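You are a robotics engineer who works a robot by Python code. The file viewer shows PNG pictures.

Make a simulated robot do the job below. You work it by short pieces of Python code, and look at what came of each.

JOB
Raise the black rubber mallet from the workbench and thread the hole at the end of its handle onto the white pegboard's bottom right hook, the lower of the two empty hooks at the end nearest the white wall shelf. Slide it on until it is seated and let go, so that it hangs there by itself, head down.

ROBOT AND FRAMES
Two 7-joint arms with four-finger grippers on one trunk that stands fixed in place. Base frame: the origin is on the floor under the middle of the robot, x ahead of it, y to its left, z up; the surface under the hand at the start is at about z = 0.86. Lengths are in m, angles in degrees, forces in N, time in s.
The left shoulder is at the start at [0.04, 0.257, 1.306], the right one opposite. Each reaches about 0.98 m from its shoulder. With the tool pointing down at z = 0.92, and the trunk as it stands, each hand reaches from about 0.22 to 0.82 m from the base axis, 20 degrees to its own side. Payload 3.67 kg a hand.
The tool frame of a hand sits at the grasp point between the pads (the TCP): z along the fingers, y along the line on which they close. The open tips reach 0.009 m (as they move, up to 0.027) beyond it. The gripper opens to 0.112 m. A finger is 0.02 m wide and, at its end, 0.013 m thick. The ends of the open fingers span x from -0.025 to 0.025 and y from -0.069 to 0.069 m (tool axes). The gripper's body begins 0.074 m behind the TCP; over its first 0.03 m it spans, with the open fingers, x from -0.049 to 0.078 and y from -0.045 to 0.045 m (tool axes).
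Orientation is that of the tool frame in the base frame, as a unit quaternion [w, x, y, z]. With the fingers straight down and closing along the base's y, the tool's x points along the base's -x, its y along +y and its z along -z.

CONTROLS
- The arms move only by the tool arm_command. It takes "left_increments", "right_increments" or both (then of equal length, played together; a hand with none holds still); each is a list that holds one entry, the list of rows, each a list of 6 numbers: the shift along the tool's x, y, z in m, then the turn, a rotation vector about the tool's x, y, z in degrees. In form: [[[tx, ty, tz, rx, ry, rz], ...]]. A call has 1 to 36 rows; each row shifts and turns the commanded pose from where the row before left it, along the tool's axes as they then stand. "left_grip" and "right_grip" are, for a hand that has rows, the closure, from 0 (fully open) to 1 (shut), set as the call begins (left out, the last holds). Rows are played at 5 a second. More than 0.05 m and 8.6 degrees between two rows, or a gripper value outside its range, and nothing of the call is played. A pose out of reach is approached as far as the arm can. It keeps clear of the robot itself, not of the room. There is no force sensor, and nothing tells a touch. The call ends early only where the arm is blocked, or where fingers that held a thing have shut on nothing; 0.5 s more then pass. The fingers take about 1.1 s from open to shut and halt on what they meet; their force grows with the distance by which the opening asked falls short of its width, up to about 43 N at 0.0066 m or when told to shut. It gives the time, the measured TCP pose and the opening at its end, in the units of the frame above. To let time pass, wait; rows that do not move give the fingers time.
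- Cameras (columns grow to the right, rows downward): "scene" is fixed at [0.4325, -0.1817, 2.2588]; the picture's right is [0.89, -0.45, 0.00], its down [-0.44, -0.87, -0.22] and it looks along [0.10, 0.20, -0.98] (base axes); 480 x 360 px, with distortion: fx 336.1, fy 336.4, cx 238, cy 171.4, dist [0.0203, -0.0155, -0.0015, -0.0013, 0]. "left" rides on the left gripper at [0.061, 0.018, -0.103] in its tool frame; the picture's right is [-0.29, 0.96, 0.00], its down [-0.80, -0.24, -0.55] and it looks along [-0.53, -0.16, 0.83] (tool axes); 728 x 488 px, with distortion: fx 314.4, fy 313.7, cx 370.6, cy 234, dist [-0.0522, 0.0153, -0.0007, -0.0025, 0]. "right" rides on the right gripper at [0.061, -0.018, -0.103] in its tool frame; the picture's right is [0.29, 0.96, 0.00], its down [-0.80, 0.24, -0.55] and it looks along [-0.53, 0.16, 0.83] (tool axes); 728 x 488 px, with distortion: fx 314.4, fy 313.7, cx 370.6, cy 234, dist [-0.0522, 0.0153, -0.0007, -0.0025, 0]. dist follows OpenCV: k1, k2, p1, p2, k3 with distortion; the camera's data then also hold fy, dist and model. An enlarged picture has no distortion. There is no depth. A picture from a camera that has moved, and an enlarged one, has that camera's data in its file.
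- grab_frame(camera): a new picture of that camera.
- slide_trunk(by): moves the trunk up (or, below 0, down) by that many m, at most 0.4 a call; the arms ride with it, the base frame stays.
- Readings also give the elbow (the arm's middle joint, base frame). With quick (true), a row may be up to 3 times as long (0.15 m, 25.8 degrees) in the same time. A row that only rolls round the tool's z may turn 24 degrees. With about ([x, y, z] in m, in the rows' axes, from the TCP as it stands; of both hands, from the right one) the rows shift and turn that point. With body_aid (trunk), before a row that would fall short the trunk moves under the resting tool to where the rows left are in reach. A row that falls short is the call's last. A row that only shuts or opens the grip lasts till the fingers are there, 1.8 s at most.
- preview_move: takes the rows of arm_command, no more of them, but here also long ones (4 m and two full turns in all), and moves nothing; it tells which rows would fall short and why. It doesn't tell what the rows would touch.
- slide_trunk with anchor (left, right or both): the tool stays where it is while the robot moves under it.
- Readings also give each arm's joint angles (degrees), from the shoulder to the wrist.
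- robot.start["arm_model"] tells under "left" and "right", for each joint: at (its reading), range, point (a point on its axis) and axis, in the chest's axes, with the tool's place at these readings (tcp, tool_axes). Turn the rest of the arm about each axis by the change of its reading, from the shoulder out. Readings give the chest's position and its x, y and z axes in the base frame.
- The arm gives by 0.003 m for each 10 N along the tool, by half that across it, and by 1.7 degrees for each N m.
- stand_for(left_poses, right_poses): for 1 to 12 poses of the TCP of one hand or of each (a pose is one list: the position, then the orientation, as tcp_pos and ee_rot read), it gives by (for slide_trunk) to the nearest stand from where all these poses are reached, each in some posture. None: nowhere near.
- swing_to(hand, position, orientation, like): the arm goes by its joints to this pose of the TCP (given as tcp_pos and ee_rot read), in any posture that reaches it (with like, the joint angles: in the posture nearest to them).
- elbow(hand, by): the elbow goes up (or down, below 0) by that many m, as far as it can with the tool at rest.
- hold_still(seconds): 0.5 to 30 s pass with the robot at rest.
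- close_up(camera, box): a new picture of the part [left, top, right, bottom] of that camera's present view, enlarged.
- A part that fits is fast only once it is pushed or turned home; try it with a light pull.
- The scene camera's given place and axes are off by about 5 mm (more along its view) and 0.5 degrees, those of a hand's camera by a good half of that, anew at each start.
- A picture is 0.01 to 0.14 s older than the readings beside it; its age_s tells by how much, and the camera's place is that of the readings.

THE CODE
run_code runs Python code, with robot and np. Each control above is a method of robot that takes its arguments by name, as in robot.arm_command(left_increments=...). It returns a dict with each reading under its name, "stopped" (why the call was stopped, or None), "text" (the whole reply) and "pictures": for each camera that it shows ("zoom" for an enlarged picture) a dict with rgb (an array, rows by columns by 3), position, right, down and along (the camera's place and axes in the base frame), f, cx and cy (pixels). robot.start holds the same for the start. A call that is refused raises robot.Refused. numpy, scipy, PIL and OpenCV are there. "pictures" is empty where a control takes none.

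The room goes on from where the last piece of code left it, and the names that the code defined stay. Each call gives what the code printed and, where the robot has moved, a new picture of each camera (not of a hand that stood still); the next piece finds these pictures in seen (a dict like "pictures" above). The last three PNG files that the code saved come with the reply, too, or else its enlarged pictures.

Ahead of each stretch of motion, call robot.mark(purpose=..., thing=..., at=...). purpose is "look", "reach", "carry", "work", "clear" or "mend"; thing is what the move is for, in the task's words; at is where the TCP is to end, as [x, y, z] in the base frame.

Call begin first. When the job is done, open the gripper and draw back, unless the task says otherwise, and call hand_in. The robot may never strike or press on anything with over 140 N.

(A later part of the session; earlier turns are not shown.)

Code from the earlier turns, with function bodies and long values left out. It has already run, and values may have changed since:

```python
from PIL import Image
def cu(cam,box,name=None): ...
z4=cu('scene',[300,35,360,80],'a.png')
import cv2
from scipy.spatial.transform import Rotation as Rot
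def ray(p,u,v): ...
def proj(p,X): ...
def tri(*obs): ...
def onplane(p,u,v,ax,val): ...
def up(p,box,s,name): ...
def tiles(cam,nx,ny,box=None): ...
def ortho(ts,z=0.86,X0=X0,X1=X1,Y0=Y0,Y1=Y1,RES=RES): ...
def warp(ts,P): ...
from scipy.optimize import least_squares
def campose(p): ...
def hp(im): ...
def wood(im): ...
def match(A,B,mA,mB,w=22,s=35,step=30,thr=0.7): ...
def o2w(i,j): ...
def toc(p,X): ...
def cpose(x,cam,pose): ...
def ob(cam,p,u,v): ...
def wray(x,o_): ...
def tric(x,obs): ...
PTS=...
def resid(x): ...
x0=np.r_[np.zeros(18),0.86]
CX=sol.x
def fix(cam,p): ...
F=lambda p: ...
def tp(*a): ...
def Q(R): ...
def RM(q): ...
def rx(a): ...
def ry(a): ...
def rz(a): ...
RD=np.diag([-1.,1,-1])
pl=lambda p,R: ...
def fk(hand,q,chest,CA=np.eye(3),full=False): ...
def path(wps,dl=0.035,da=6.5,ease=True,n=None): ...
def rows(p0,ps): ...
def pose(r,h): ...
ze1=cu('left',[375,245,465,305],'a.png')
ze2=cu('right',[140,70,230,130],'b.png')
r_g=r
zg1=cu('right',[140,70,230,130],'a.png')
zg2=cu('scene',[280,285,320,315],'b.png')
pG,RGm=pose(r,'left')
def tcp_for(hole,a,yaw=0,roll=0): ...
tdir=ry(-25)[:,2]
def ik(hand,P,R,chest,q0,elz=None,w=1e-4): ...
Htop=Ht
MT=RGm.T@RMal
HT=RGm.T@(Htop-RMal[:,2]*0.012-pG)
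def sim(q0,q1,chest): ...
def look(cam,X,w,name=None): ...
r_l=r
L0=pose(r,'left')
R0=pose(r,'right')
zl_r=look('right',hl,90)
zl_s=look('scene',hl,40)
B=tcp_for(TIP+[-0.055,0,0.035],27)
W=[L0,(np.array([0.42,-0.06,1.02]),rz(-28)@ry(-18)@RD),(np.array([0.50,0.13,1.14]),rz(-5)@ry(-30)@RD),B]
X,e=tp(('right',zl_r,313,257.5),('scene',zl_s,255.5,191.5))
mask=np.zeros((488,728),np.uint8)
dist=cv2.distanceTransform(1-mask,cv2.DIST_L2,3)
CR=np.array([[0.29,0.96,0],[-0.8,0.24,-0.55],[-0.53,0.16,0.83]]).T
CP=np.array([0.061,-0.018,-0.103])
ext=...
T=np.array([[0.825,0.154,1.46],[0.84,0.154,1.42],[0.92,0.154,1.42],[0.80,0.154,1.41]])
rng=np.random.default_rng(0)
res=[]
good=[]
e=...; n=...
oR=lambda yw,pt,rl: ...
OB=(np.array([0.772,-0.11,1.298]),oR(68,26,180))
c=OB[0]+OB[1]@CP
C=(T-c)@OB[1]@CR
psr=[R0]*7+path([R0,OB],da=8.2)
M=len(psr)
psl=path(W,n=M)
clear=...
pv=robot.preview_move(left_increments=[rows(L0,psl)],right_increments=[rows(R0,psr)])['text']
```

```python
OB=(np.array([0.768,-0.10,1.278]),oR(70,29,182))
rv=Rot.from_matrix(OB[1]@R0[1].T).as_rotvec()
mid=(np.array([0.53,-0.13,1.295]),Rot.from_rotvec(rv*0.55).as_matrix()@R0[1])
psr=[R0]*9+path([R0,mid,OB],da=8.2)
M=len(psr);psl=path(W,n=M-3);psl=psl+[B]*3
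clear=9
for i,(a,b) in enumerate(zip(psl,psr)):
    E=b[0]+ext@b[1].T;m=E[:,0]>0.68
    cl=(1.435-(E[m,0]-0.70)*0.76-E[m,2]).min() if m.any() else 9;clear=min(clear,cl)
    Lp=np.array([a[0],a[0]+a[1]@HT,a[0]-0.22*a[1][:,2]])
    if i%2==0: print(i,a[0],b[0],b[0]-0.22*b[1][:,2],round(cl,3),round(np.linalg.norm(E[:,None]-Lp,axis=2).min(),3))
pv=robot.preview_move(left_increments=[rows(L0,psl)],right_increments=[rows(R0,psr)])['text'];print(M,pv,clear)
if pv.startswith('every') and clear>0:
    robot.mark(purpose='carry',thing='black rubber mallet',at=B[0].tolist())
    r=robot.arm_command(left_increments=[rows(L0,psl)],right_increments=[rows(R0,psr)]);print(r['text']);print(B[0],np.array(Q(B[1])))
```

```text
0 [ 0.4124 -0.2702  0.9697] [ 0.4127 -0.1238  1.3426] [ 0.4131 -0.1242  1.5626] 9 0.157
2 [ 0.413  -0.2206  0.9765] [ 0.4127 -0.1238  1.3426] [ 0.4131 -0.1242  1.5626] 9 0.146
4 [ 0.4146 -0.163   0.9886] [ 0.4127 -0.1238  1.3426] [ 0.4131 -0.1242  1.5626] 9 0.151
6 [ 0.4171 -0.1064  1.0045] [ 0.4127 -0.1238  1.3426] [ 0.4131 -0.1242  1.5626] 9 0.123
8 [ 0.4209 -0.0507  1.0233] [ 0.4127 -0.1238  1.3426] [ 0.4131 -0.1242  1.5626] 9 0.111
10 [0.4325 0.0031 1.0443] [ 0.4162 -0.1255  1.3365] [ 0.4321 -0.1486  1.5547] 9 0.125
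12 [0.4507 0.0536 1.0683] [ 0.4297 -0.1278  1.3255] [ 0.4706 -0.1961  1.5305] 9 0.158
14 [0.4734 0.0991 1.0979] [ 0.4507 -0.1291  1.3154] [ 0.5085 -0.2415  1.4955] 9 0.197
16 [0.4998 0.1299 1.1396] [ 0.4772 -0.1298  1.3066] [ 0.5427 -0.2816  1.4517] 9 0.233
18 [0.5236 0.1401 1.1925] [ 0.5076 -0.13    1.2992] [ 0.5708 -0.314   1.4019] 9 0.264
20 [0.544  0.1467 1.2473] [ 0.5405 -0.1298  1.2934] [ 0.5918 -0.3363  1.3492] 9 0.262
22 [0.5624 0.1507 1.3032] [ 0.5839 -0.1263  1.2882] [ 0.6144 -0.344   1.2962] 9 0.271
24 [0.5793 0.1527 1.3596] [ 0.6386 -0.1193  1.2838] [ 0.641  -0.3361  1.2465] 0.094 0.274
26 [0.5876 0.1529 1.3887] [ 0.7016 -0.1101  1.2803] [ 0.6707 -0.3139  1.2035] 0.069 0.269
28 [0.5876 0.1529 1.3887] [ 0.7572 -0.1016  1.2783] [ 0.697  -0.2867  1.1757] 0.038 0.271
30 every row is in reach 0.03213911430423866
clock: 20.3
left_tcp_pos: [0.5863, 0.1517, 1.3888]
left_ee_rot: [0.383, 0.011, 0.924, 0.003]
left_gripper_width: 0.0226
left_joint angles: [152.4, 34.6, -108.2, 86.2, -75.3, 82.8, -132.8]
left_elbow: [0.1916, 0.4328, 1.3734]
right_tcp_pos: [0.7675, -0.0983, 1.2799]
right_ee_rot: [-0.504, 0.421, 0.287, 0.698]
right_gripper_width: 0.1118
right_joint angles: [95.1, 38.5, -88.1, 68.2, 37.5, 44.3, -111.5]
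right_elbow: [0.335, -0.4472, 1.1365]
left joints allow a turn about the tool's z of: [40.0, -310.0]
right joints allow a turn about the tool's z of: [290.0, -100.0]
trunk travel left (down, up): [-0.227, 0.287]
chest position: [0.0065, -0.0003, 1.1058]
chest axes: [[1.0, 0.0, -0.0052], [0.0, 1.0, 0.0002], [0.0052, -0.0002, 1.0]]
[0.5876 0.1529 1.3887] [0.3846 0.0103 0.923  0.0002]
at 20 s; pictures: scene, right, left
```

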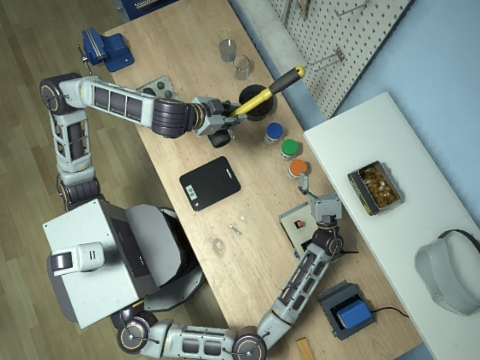

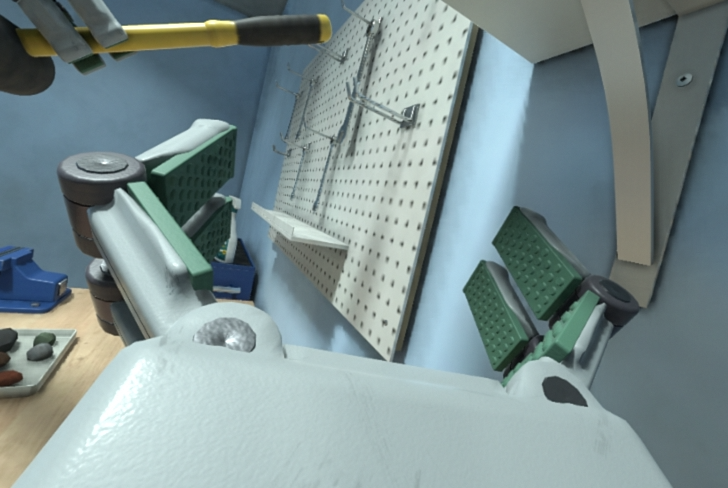

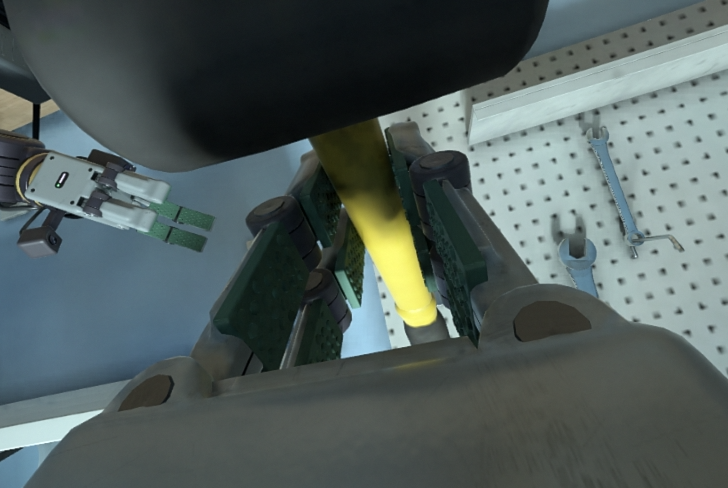

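```python
r_b=r;S2=dict(seen)
za=cu('right',[335,72,425,132],'a.png')
zb=cu('right',[265,0,355,60],'b.png')
zc=cu('scene',[285,50,325,80],'c.png')
for p in (za,zb,zc): print(p['f'],p['cx'],p['cy'])
T2={'right':tiles('right',3,4,(260,0,500,366)),'scene':tiles('scene',3,3,(280,0,420,120)),'left':tiles('left',2,2,(460,40,728,340))}
```

```text
2461.2 287.1 1289.7
2385.7 832.3 1826.8
4044.5 -565.1 1453.3
at 20 s; pictures: a.png, b.png, c.png
```

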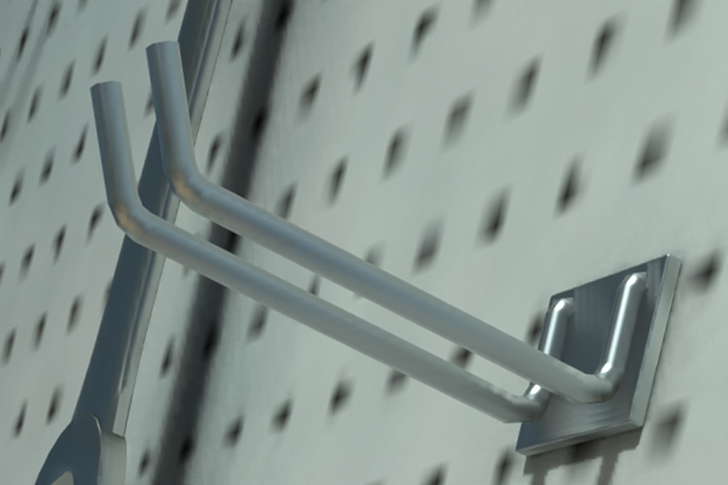

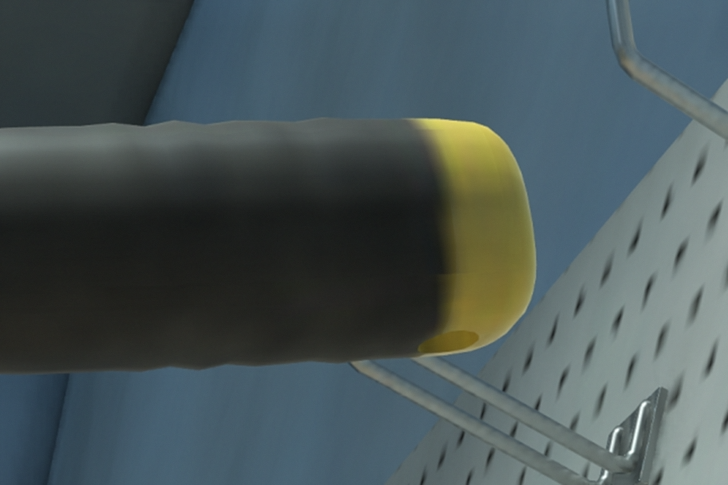

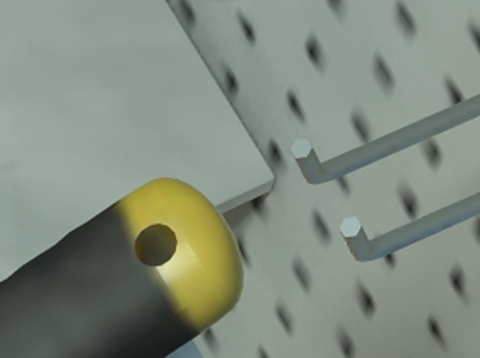

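```python
print('board top',onplane(fix('right',zb),600,228,0,0.927),onplane(fix('right',zb),727,82,0,0.927))
def bgrid(x=0.927,Y1=0.55,Y0=0.05,Z1=1.75,Z0=1.08,res=0.0007):
    zs=Z1-np.arange(int((Z1-Z0)/res))*res;ys=Y1-np.arange(int((Y1-Y0)/res))*res
    Z,Y=np.meshgrid(zs,ys,indexing='ij');return np.stack([0*Z+x,Y,Z],-1)
G=bgrid()
O2={k:warp([fix(k,p) for p in v],G) for k,v in T2.items()}
for k,n in zip(O2,'abc'): Image.fromarray(O2[k]).save(n+'.png')
print('tipR',tp(('right',za,162,45),('scene',zc,350,227.5)))
print('tipL',tp(('right',za,106,85),('scene',zc,301.5,148.5)))
print('plate tr',tp(('right',za,668,255),('scene',z4,354,178)))
print('plate tl',tp(('right',za,552,296),('scene',z4,303,92)))
```

```text
board top [0.927  0.6139 1.7366] [0.927  0.5094 1.7354]
tipR (array([0.8348, 0.1528, 1.4389]), array([0.0009, 0.0009]))
tipL (array([0.8348, 0.1748, 1.4388]), array([0.0009, 0.0009]))
plate tr (array([0.9245, 0.1459, 1.4395]), array([0.0013, 0.0013]))
plate tl (array([0.9253, 0.1819, 1.44  ]), array([0.001, 0.001]))
at 20 s; pictures: a.png, b.png, c.png
```

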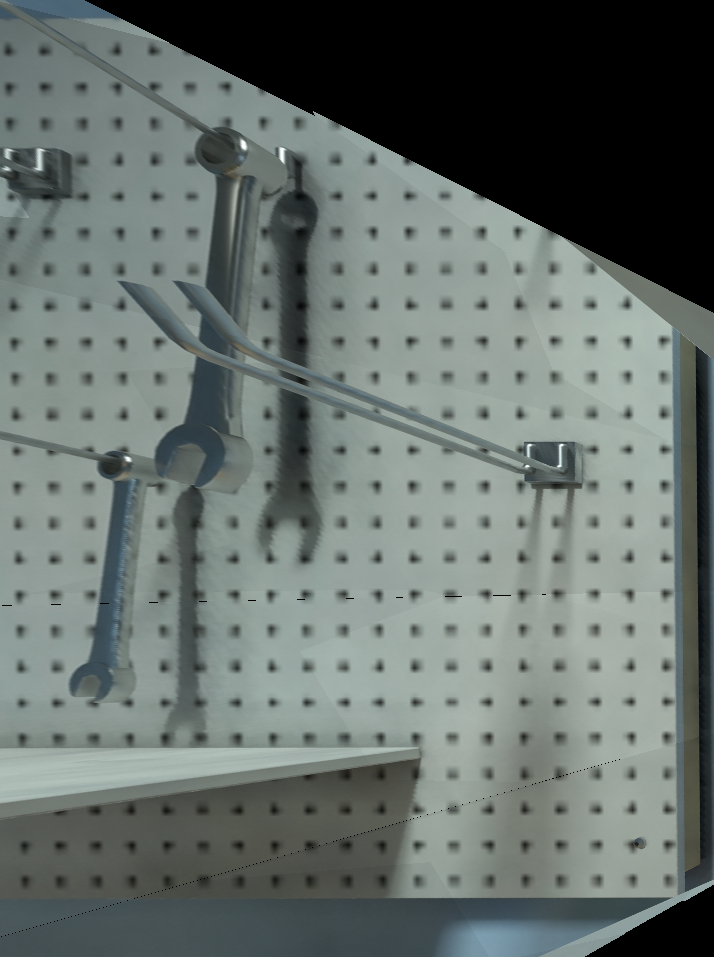

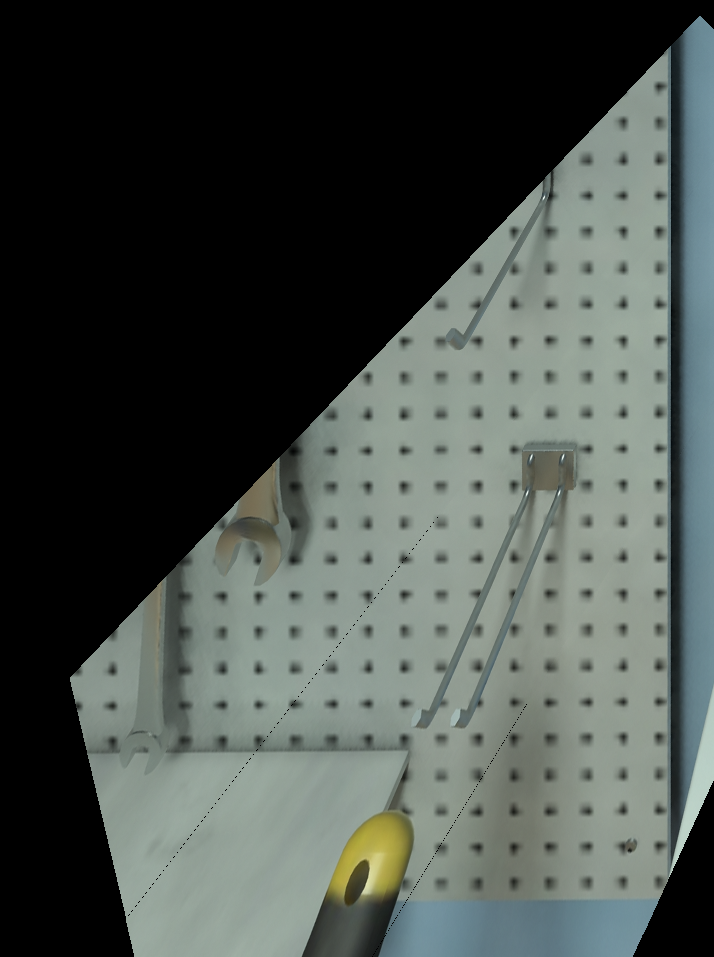

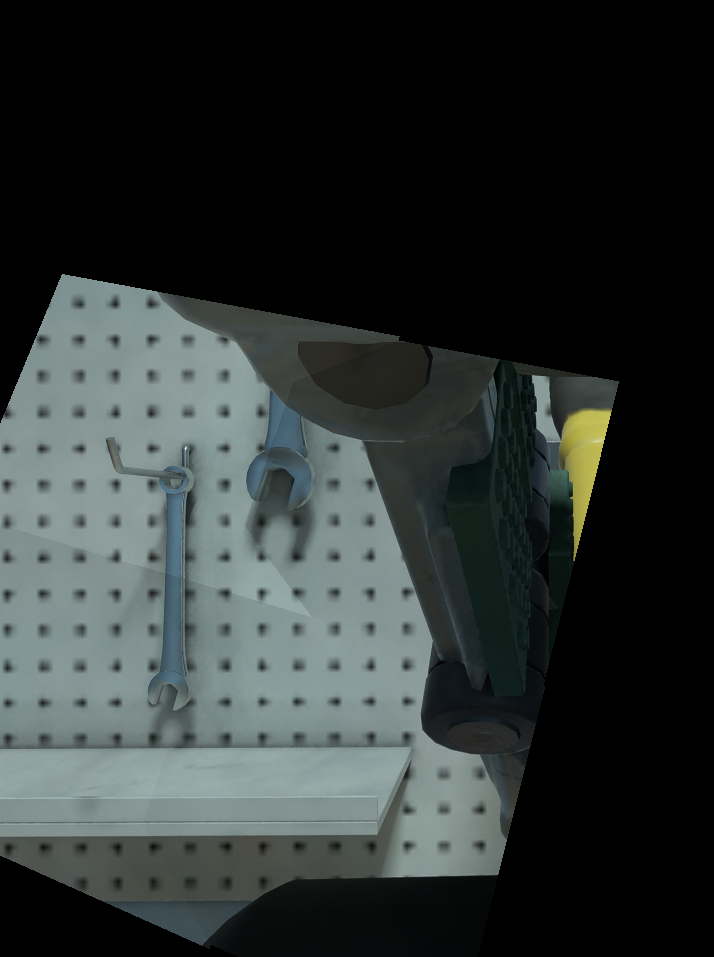

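```python
def bmask(k):
    m=np.zeros(G.shape[:2],np.uint8)
    if k=='right':
        for poly in ([(340,140),(540,250),(660,330),(660,430),(520,430),(340,360)],[(230,580),(340,580),(340,420),(510,495),(665,495),(665,895),(430,895),(430,740),(230,740)]): cv2.fillPoly(m,[np.array(poly)],1)
        m[500:740,0:60]=1
    if k=='scene':
        for poly in ([(310,450),(430,350),(480,360),(570,200),(665,100),(665,435),(510,435),(400,740),(185,740),(185,600),(310,600)],[(590,440),(665,440),(665,895),(425,895),(425,745),(480,740)]): cv2.fillPoly(m,[np.array(poly)],1)
    if k=='left':
        m[550:740,205:410]=1;m[500:740,0:90]=1
    return m>0
def b2w(i,j): return np.stack([0*i+0.927,0.55-j*0.0007,1.75-i*0.0007],-1)
PM=[]
for a,b in (('scene','right'),('scene','left'),('left','right')):
    m=match(O2[a],O2[b],bmask(a),bmask(b),w=20,s=15,step=20,thr=0.6);print(a,b,len(m),np.median(m[:,2:]-m[:,:2],0),np.std(m[:,2:]-m[:,:2],0))
    PM.append(((a,campose(S2[a]),toc(S2[a],b2w(m[:,0],m[:,1]))),(b,campose(S2[b]),toc(S2[b],b2w(m[:,2],m[:,3])))))
PTS['tipR']=[ob('right',za,162,45),ob('scene',zc,350,227.5)]
PTS['tipL']=[ob('right',za,106,85),ob('scene',zc,301.5,148.5)]
PTS['hole']+= [ob('left',ze1,363.5,413),ob('right',ze2,154,331)]
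def resid2(x):
    r=[resid(x)];n=np.array([1,x[20],0])
    for A,B_ in PM:
        P=[]
        for o_ in (A,B_):
            o,d=wray(x,o_);P.append(o+d*((x[19]-o@n)/(d@n))[:,None])
        e=(P[0]-P[1])[:,1:].ravel()/0.0005
        r.append(np.sign(e)*np.sqrt(2*(np.sqrt(1+e*e)-1)))
    return np.concatenate(r)
sol=least_squares(resid2,np.r_[CX[:19],0.927,0],x_scale=0.003);CX=sol.x
print(CX[:18].reshape(3,6)*np.r_[[1000]*3,[57.3]*3],CX[18:],np.sqrt(np.mean(sol.fun[19:]**2)))
for k,obs in PTS.items():
    X,e=tric(CX,obs);print(k,X,np.linalg.norm(e,axis=1))
TIP=tric(CX,PTS['tipR'])[0]
def side(ps,c,name,half=(0.045,0.035),res=0.0001,y=None,draw=None):
    y=TIP[1] if y is None else y
    xs=c[0]+np.arange(-half[0],half[0],res);zs=c[2]-np.arange(-half[1],half[1],res)
    Z,X=np.meshgrid(zs,xs,indexing='ij');im=warp(ps,np.stack([X,0*X+y,Z],-1)).copy()
    im=(255*(im/255.)**0.7).astype(np.uint8)
    for v in np.arange(np.ceil(xs[0]*100),xs[-1]*100):
        j=int(round((v/100-xs[0])/res));im[::6,j]=(255,0,0);cv2.putText(im,'%.2f'%(v/100),(j+2,12),0,0.4,(255,0,0))
    for v in np.arange(np.ceil(zs[-1]*100),zs[0]*100):
        i=min(int(round((zs[0]-v/100)/res)),len(zs)-1);im[i,::6]=(255,0,0);cv2.putText(im,'%.2f'%(v/100),(2,i-2),0,0.4,(255,0,0))
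    Image.fromarray(im).save(name);return xs[0],zs[0]
print(side([fix('right',za)],[0.88,0,1.425],'a.png',half=(0.06,0.03)))
L0=pose(r,'left');hc=L0[0]+L0[1]@HT;print(hc)
zb2=cu('right',[190,0,350,106]);zb3=cu('right',[0,0,350,233])
print(side([fix('right',zb),fix('right',zb2)],[0.76,0,1.46],'b.png',half=(0.05,0.04),y=hc[1]))
print(side([fix('right',zb3)],[0.65,0,1.41],'c.png',half=(0.16,0.10),res=0.0003,y=hc[1]))
```

```text
scene right 201 [-0.7134  9.1143] [0.9304 2.4139]
scene left 48 [-2.7501  2.9402] [0.271 0.463]
left right 46 [1.1156 9.2607] [0.981  0.8649]
[[19.1243 -0.0744 34.3521  1.5439 -0.3123  0.8328]
 [18.3273  1.5079 30.38    0.212   0.0084  0.6204]
 [ 5.798   2.0147 32.506   0.6051  0.4006  0.9649]] [ 0.8273  0.9421 -0.0134] 0.8888342492229344
screw [0.9471 0.1198 1.1284] [0.001  0.0013 0.0007]
corner [0.9523 0.096  1.0852] [0.0007 0.0007]
trayf [0.8549 0.2777 1.1887] [0.001  0.0006 0.0007]
hole [ 0.5674 -0.4307  0.88  ] [0.0059 0.0024 0.0098 0.0104 0.0031]
tipR [0.8483 0.1525 1.4256] [0.0015 0.0015]
tipL [0.8486 0.174  1.4262] [0.0017 0.0017]
(np.float64(0.8200000000000001), np.float64(1.455))
[0.7788 0.1525 1.4715]
(np.float64(0.71), np.float64(1.5))
(np.float64(0.49), np.float64(1.51))
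at 20 s; pictures: a.png, b.png, c.png
```

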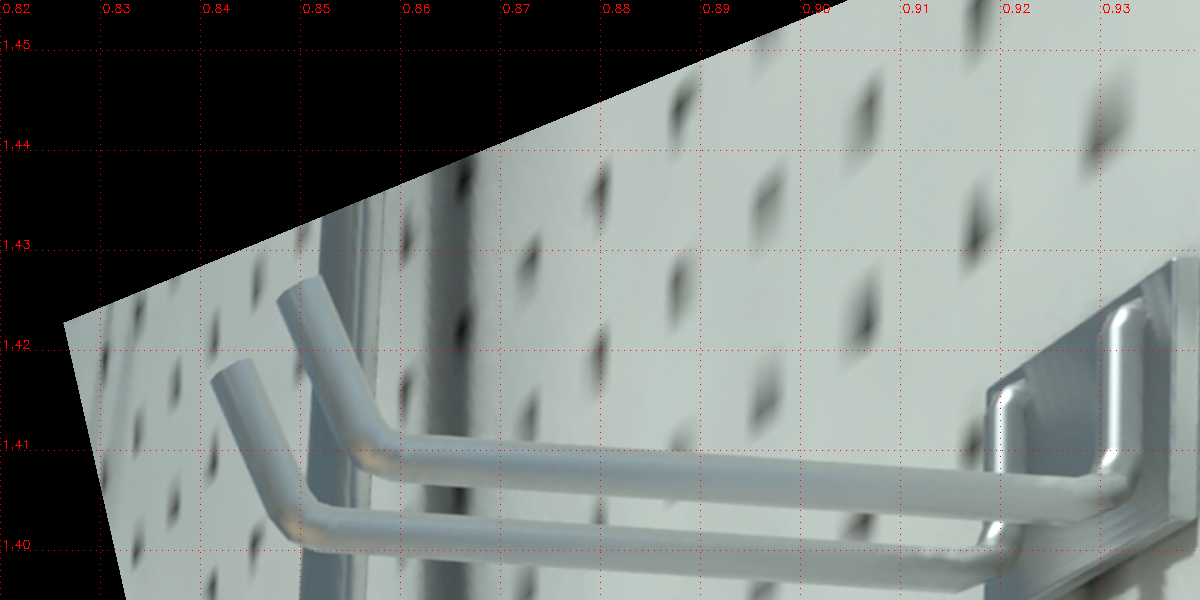

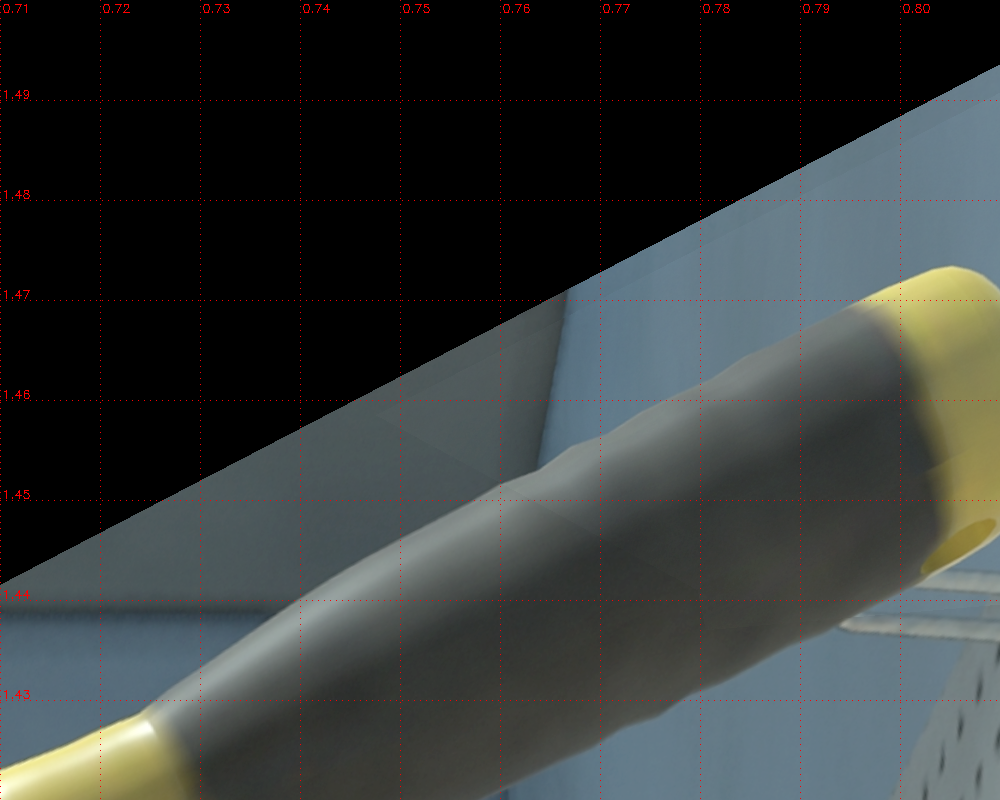

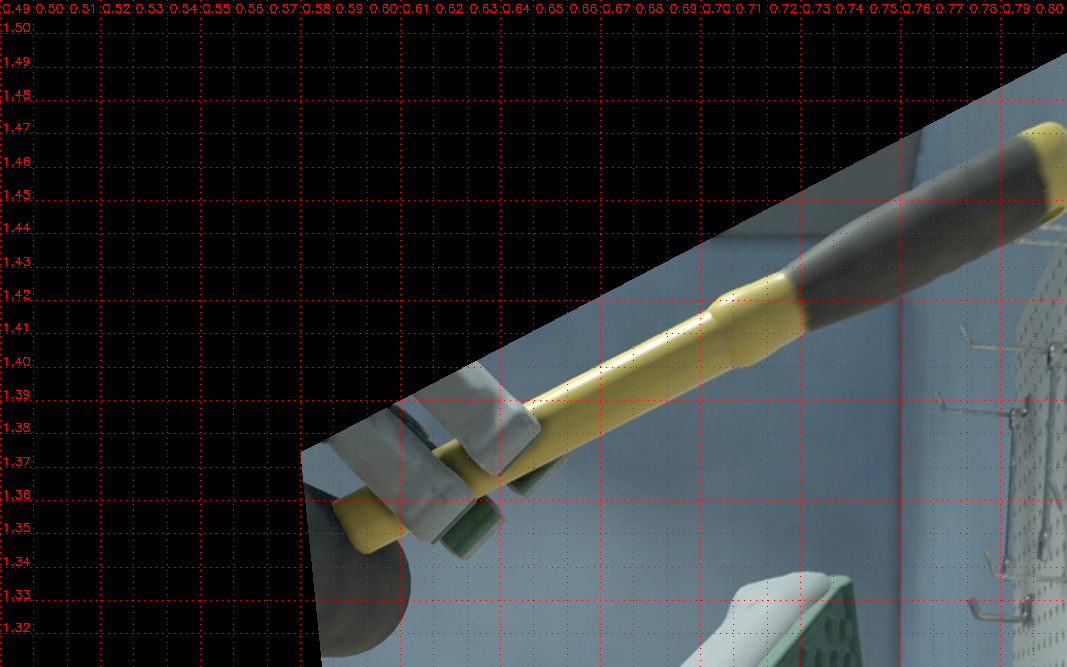

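```python
PT_all=dict(PTS);PTS={k:PT_all[k][:3] for k in ('screw','corner','trayf','hole')}
CX=least_squares(resid,x0,x_scale=0.003).x;CX_old=CX.copy()
PM=[]
for a,b in (('scene','right'),('scene','left'),('left','right')):
    m=match(O2[a],O2[b],bmask(a),bmask(b),w=20,s=15,step=20,thr=0.6)
    PM.append(((a,campose(S2[a]),toc(fix(a,S2[a]),b2w(m[:,0],m[:,1]))),(b,campose(S2[b]),toc(fix(b,S2[b]),b2w(m[:,2],m[:,3])))))
PTS=PT_all
sol=least_squares(resid2,np.r_[CX[:19],0.927,0],x_scale=0.003);CX=sol.x
print(CX[:18].reshape(3,6)*np.r_[[1000]*3,[57.3]*3],CX[18:],np.sqrt(np.mean(sol.fun[19:]**2)))
for k,obs in PTS.items():
    X,e=tric(CX,obs);print(k,X,np.linalg.norm(e,axis=1))
TIP=tric(CX,PTS['tipR'])[0]
print(side([fix('right',za)],[0.88,0,1.425],'a.png',half=(0.06,0.03)))
print(side([fix('right',zb),fix('right',zb2)],[0.76,0,1.46],'b.png',half=(0.05,0.04),y=hc[1]))
print(side([fix('right',zb3)],[0.65,0,1.41],'c.png',half=(0.16,0.10),res=0.0003,y=hc[1]))
```

```text
[[ 0.2151 -0.4199  6.3256  0.805   0.1844  0.3155]
 [-2.0866  1.188   3.4113 -0.2469 -0.1419  0.1088]
 [ 1.4765 -2.6801 -3.9556  0.2828 -0.0539  0.2893]] [ 0.8606  0.9254 -0.0004] 0.4461471705108008
screw [0.9247 0.1051 1.1615] [0.001  0.0006 0.0015]
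corner [0.9284 0.0803 1.12  ] [0.0001 0.0001]
trayf [0.8314 0.2614 1.2195] [0.0008 0.0008 0.0009]
hole [ 0.5607 -0.4587  0.8851] [0.0002 0.0007 0.0004 0.0001 0.0011]
tipR [0.8328 0.1498 1.4393] [0.0002 0.0002]
tipL [0.8329 0.1718 1.4393] [0.0002 0.0002]
(np.float64(0.8200000000000001), np.float64(1.455))
(np.float64(0.71), np.float64(1.5))
(np.float64(0.49), np.float64(1.51))
at 20 s; pictures: a.png, b.png, c.png
```

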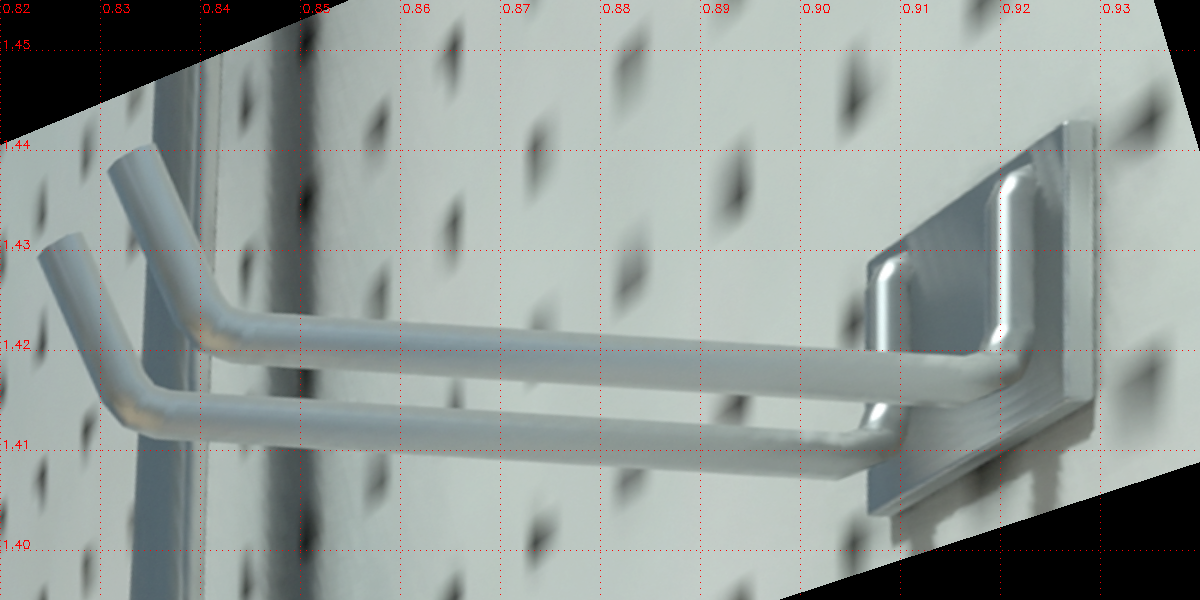

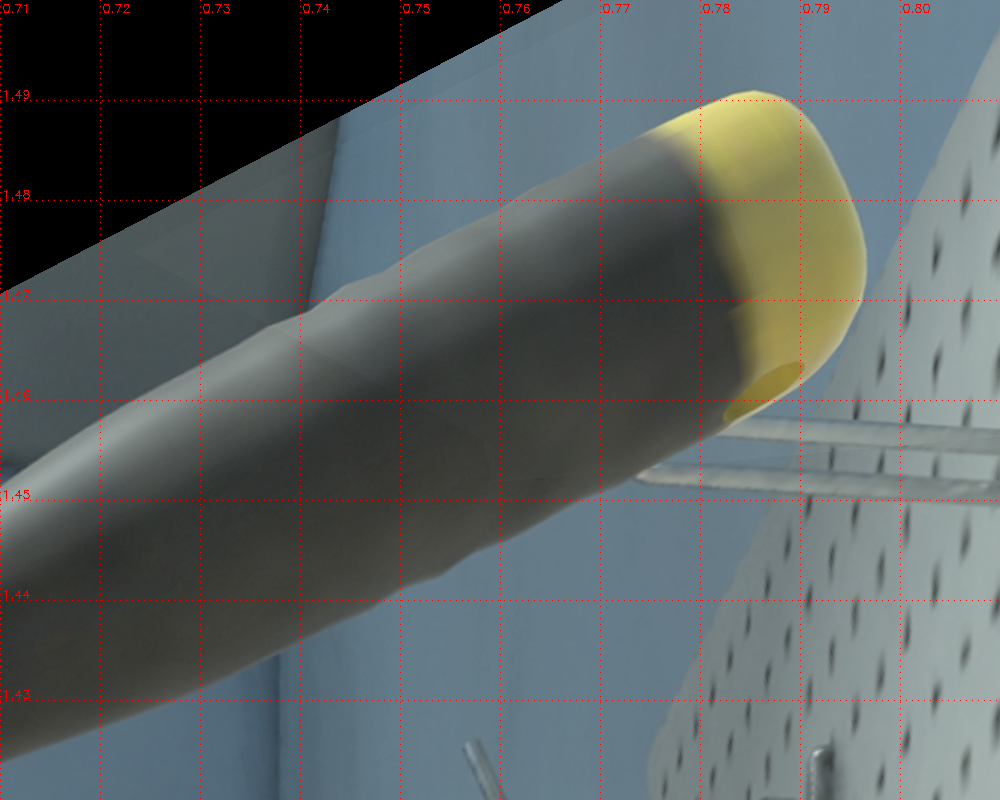

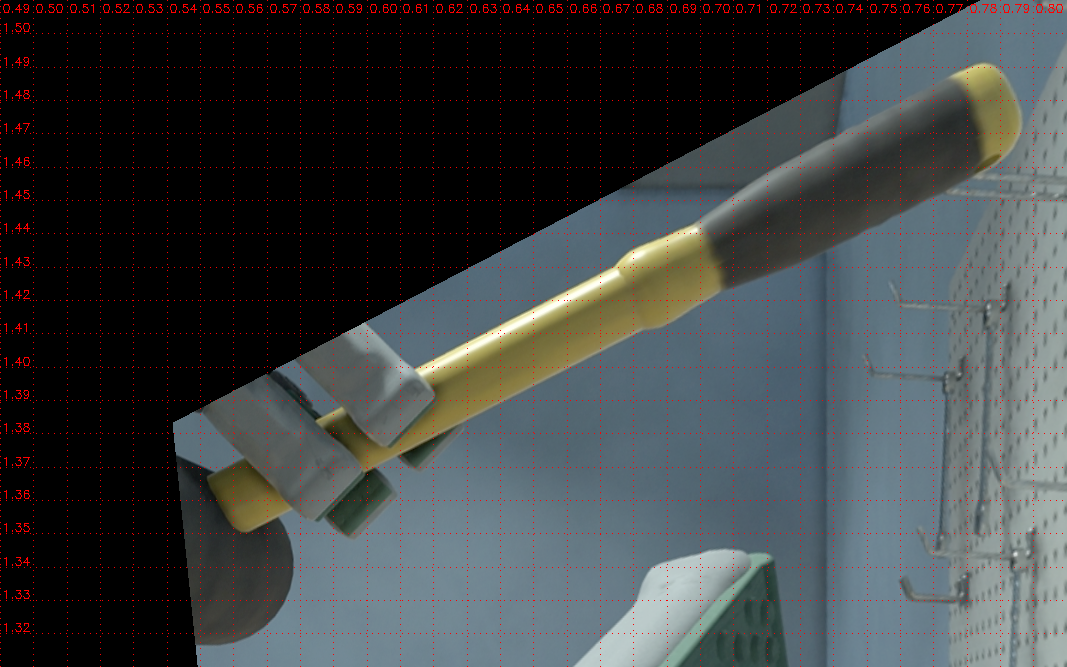

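```python
COR=np.array([0.8412,TIP[1],1.4215])
def tray(cam,p,u,v,L):
    o,d=wray(CX,ob(cam,p,u,v));return L[1].T@(o-L[0]),L[1].T@d
def trir(rs):
    A=np.zeros((3,3));b=np.zeros(3)
    for o,d in rs:
        M=np.eye(3)-np.outer(d,d);A+=M;b+=M@o
    X=np.linalg.solve(A,b);return X,[round(float(np.linalg.norm(np.cross(X-o,d))),4) for o,d in rs]
Lg,Ll,Lb=pose(r_g,'left'),pose(r_l,'left'),pose(r_b,'left')
rs=[tray('right',zg1,173.5,353.5,Lg),tray('scene',zg2,244,197.5,Lg),tray('right',zl_r,313,257.5,Ll),tray('scene',zl_s,255.5,191.5,Ll),tray('scene',zc,155.7,245,Lb)]
for s in (rs[:2],rs[2:4],rs[2:],rs):
    X,e=trir(s);print('top in mallet frame',MT.T@(X-HT)*1000,e)
def mview(cam,p,L,z,name=None,half=0.03,res=0.0001):
    xs=-np.arange(-half,half,res)-0.01;ys=-np.arange(-half,half,res);X,Y=np.meshgrid(xs,ys,indexing='ij')
    P=(np.stack([X,Y,0*X+z],-1)@MT.T+HT)@L[1].T+L[0];im=warp([fix(cam,p)],P).copy()
    im=(255*(im/255.)**0.7).astype(np.uint8)
    im[::100,::5]=(255,0,0);im[::5,::100]=(255,0,0)
    o=MT.T@(L[1].T@(fix(cam,p)['position']-L[0])-HT);print(cam,'view',o/o[2])
    return im
Image.fromarray(np.hstack([mview('scene',zl_s,Ll,0.012),mview('scene',zc,Lb,0.012)])).save('a.png')
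Image.fromarray(mview('right',zl_r,Ll,0.012)).save('b.png')
# head outline from the left camera, on the plane through the head's axis, square to the handle
pL=fix('left',S2['left'])
zs_=-np.arange(-0.05,0.05,0.0002);ys_=-np.arange(-0.08,0.08,0.0002);X,Y=np.meshgrid(zs_-0.2766,ys_,indexing='ij')
for uv in ((177,171),(505,76),(9,0),(548,0),(308,138),(377,119)):
    o,d=tray('left',S2['left'],*uv,Lb);o=MT.T@(o-HT);d=MT.T@d;print(uv,(o+d*(0.008-o[2])/d[2])*1000)
print(o)
```

```text
top in mallet frame [-0.9585 -3.9104 11.9946] [0.0006, 0.0006]
top in mallet frame [ 0.0589 -4.4866 13.7935] [0.0006, 0.0006]
top in mallet frame [ 0.0472 -4.7636 13.3652] [0.0004, 0.0008, 0.0006]
top in mallet frame [-0.2125 -4.369  12.2916] [0.0008, 0.0013, 0.0014, 0.0008, 0.0005]
scene view [-0.2577  0.0658  1.    ]
scene view [ 0.0522 -0.3835  1.    ]
right view [-0.7817  0.1076  1.    ]
(177, 171) [-250.7625  -51.6269    8.    ]
(505, 76) [-246.425   48.166    8.   ]
(9, 0) [-297.2134  -49.6356    8.    ]
(548, 0) [-261.5146   57.6268    8.    ]
(308, 138) [-246.9238   -8.7079    8.    ]
(377, 119) [-245.7789   12.1548    8.    ]
[-0.2953  0.0181  0.0886]
at 20 s; pictures: a.png, b.png
```

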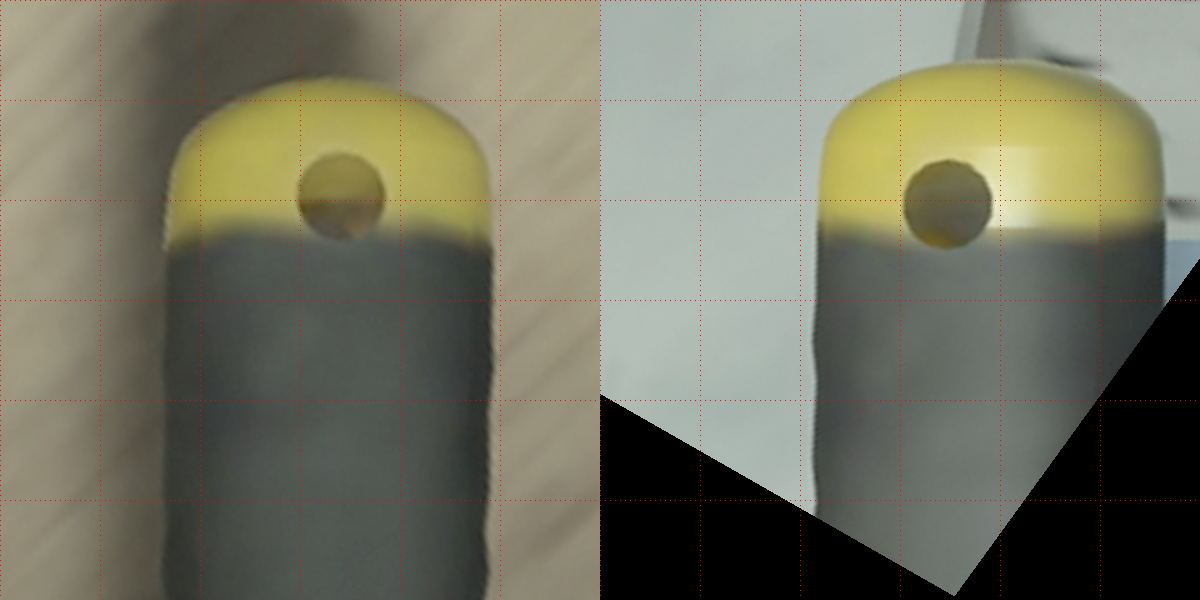

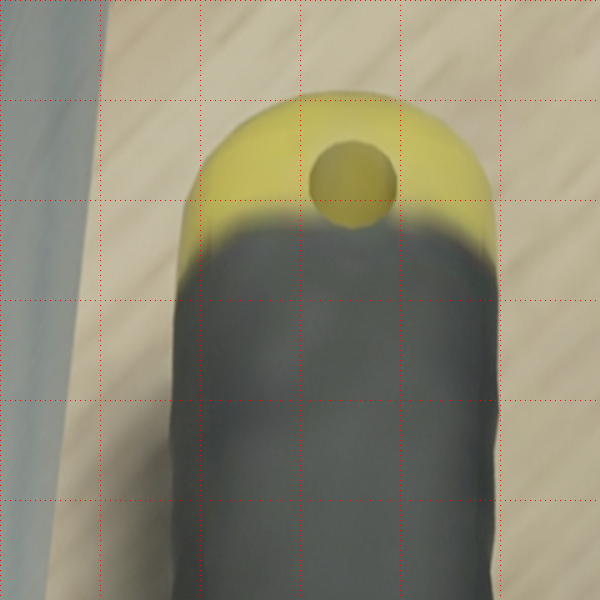

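```python
HT=HT+MT@np.array([0,-0.0043,0.001]);MT=MT@rz(-1.1)@rx(1.8);print(HT,MT)
robot.mark(purpose='carry',thing='black rubber mallet',at=r['left_tcp_pos'])
r=robot.slide_trunk(by=-0.17,anchor='both');print(r['text'])
za=cu('right',[335,72,425,132],'a.png')
zb=cu('right',[265,0,355,60],'b.png')
zc=cu('scene',[285,50,325,80],'c.png')
```

```text
[-0.1948  0.0011  0.0768] [[-0.9498 -0.009  -0.3129]
 [ 0.0013  0.9995 -0.0327]
 [ 0.313  -0.0314 -0.9492]]
clock: 23.3
left_tcp_pos: [0.5863, 0.1525, 1.3898]
left_ee_rot: [0.386, 0.01, 0.923, 0.001]
left_gripper_width: 0.0226
left_joint angles: [153.3, 12.8, -104.2, 40.4, -70.9, 96.4, -154.5]
left_elbow: [0.2036, 0.3044, 1.245]
right_tcp_pos: [0.7668, -0.0963, 1.2809]
right_ee_rot: [-0.504, 0.421, 0.287, 0.698]
right_gripper_width: 0.1118
right_joint angles: [111.4, 30.8, -92.2, 54.2, 33.6, 43.1, -93.3]
right_elbow: [0.3344, -0.4087, 1.0528]
trunk travel left (down, up): [-0.057, 0.457]
chest position: [0.0055, 0.0007, 0.9355]
chest axes: [[1.0, 0.0, -0.0053], [0.0, 1.0, 0.0003], [0.0053, -0.0003, 1.0]]
at 23 s; pictures: scene, a.png, b.png, c.png
```

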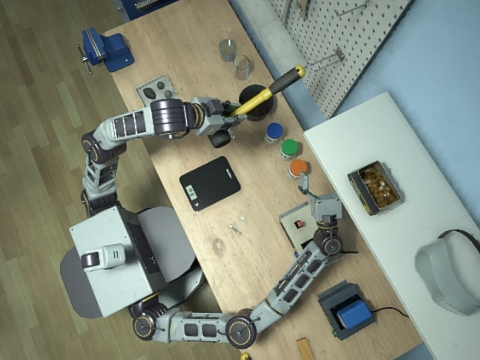

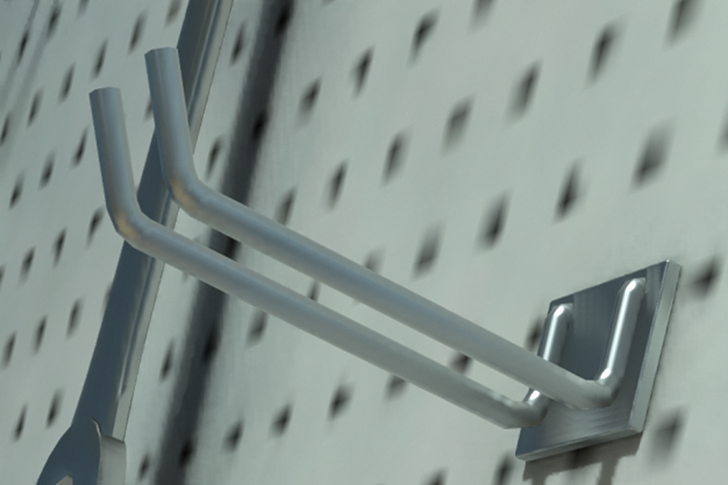

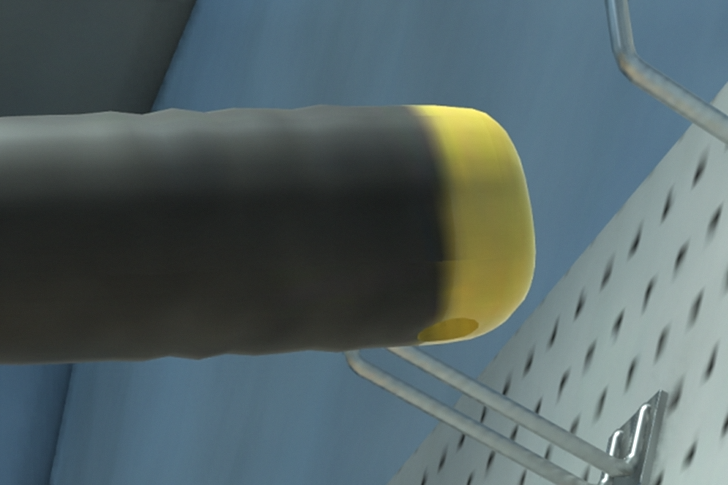

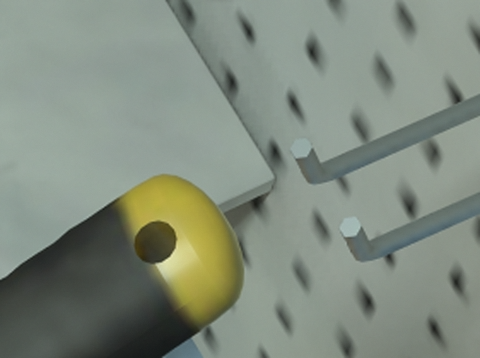

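```python
print(proj(fix('right',za),TIP),'seen 161,52')
L0=pose(r,'left')
def mal(L): return L[0]+L[1]@HT,L[1]@MT
h,Rm=mal(L0)
print('bottom',Rm.T@(onplane(fix('right',zb),448,330.5,1,(h-Rm[:,2]*0.0125)[1])-h)*1000)
o,d=tray('scene',zc,155.3,242,L0);o=MT.T@(o-HT);d=MT.T@d;print('top',(o+d*(0.0123-o[2])/d[2])*1000)
H1=tcp_for(TIP+tdir*(0.0125+0.006),26)
more=[tcp_for(h_,a,y) for h_,a,y in ((TIP,27,0),(COR,40,0),(COR,55,0),(COR,70,0),(COR+[0.01,0,0],80,0),(COR+[0.02,0,-0.001],84,2),(COR+[0.04,0,-0.002],86,3),(COR+[0.055,0,-0.003],89,4))]
ps=path([L0,H1],dl=0.015)
pv=robot.preview_move(left_increments=[rows(L0,ps+more)])['text'];print(pv)
if pv.startswith('every'):
    robot.mark(purpose='carry',thing='black rubber mallet',at=H1[0].tolist())
    r=robot.arm_command(left_increments=[rows(L0,ps)]);print(r['text']);print(H1[0],np.array(Q(H1[1])))
    zb=cu('right',[305,40,395,100],'b.png');zc=cu('scene',[295,48,335,78],'c.png')
```

```text
[156.7556  50.0907] seen 161,52
bottom [  1.489   -0.0478 -14.7874]
top [-0.3465 -2.1333 12.3   ]
every row is in reach
clock: 25.7
left_tcp_pos: [0.6308, 0.1507, 1.375]
left_ee_rot: [0.375, 0.003, 0.927, -0.015]
left_gripper_width: 0.0226
left_joint angles: [147.9, 6.4, -103.7, 27.2, -71.4, 95.9, -159.3]
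left_elbow: [0.2329, 0.2647, 1.2281]
right_tcp_pos: [0.7664, -0.0978, 1.2801]
right_ee_rot: [-0.504, 0.421, 0.287, 0.698]
right_gripper_width: 0.1118
right_joint angles: [111.4, 30.8, -92.2, 54.2, 33.6, 43.1, -93.3]
right_elbow: [0.3319, -0.4105, 1.051]
left joints allow a turn about the tool's z of: [10.0, -330.0]
trunk travel left (down, up): [-0.057, 0.457]
chest position: [0.0057, -0.0012, 0.9347]
chest axes: [[1.0, 0.0, -0.0055], [0.0, 1.0, 0.0004], [0.0055, -0.0004, 1.0]]
[0.6319 0.1494 1.3751] [ 0.3765  0.0018  0.9263 -0.0163]
at 26 s; pictures: scene, left, b.png, c.png
```

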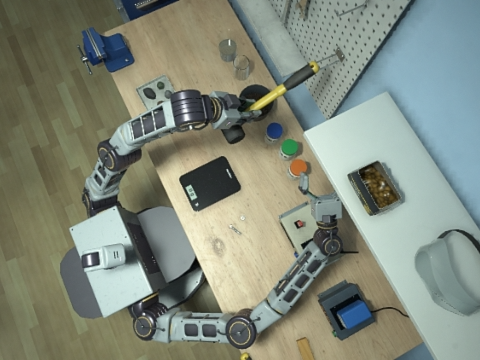

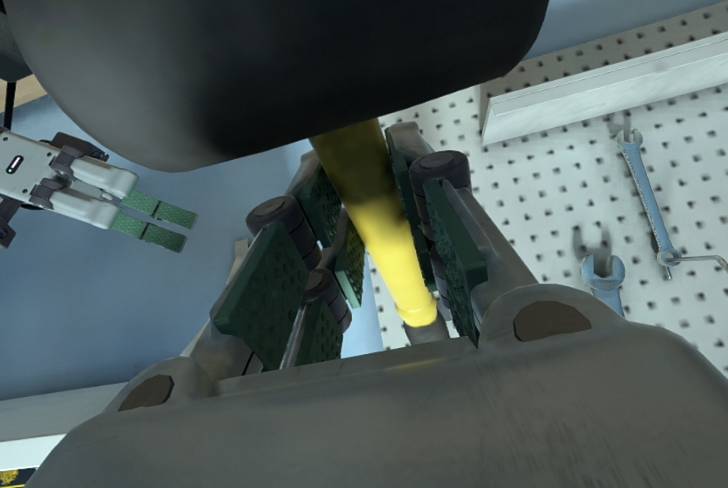

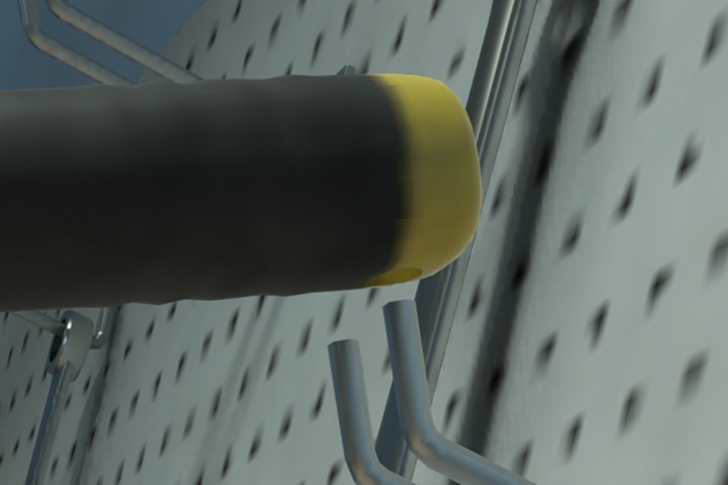

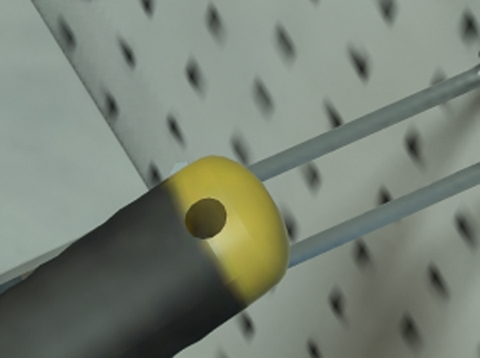

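```python
def reg(p,X,uv):
    q=fix('right',p);o,d=ray(q,*uv);e=(X-o)/np.linalg.norm(X-o);Rr=Rot.from_rotvec(np.cross(d,e)).as_matrix()
    for k in('right','down','along'): q[k]=Rr@q[k]
    return q
L0=pose(r,'left');h,Rm=mal(L0)
qb=reg(zb,TIP,(399.5,303.5));qc=fix('scene',zc)
for TT in (0.012,0.0125,0.013):
    s=least_squares(lambda x:np.r_[proj(qb,x-Rm[:,2]*TT)-[393,277.5],proj(qc,x+Rm[:,2]*TT)-[205.5,218.5]],h,x_scale=0.001)
    print(TT,s.x,s.fun,'vs FK',Rm.T@(s.x-h)*1000,'tip in mallet',Rm.T@(TIP-s.x)*1000,'corner',Rm.T@(COR-s.x)*1000)
# reference for registering the side camera on the hook's plate
zP=cu('right',[335,72,425,132]);
def tmatch(A,B,c,w,s=40):
    g=lambda im:cv2.cvtColor(im,cv2.COLOR_RGB2GRAY).astype('f4')
    j,i=c;r_=cv2.matchTemplate(g(B)[i-w-s:i+w+s+1,j-w-s:j+w+s+1],g(A)[i-w:i+w+1,j-w:j+w+1],cv2.TM_CCOEFF_NORMED)
    y,x=np.unravel_index(r_.argmax(),r_.shape)
    dx=(r_[y,x-1]-r_[y,x+1])/(2*(r_[y,x-1]-2*r_[y,x]+r_[y,x+1]));dy=(r_[y-1,x]-r_[y+1,x])/(2*(r_[y-1,x]-2*r_[y,x]+r_[y+1,x]))
    return np.array([j+x-s+dx,i+y-s+dy]),r_.max()
uv,sc=tmatch(za['rgb'],zP['rgb'],(161,70),30,25);print(uv,sc)
qP=reg(zP,TIP,uv+[0,-18]);REF=onplane(qP,630,330,0,0.924);zPref=zP
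side([qb],[0.828,0,1.448],'a.png',half=(0.035,0.035))
Image.fromarray(mview('scene',zc,L0,0.0123)).save('b.png')
zg5=cu('left',[370,285,460,345],'c.png')
```

```text
0.012 [0.8254 0.1492 1.4528] [-1.1584  0.0436  1.6342 -0.1568] vs FK [-0.0177 -1.3728 -2.6803] tip in mallet [  0.7984   0.5763 -15.477 ] corner [  0.5834   0.5296 -35.1032]
0.0125 [0.8251 0.1489 1.4532] [-0.8289  0.0311  1.1691 -0.112 ] vs FK [-0.1073 -1.6665 -2.2521] tip in mallet [  0.888    0.8701 -15.9052] corner [  0.673    0.8233 -35.5314]
0.013 [0.8249 0.1486 1.4535] [-0.4987  0.0186  0.7033 -0.0673] vs FK [-0.197  -1.9603 -1.8239] tip in mallet [  0.9776   1.1638 -16.3334] corner [  0.7626   1.1171 -35.9595]
[160.9162  65.5528] 0.9790508
scene view [-0.0041 -0.3698  1.    ]
at 26 s; pictures: a.png, b.png, c.png
```

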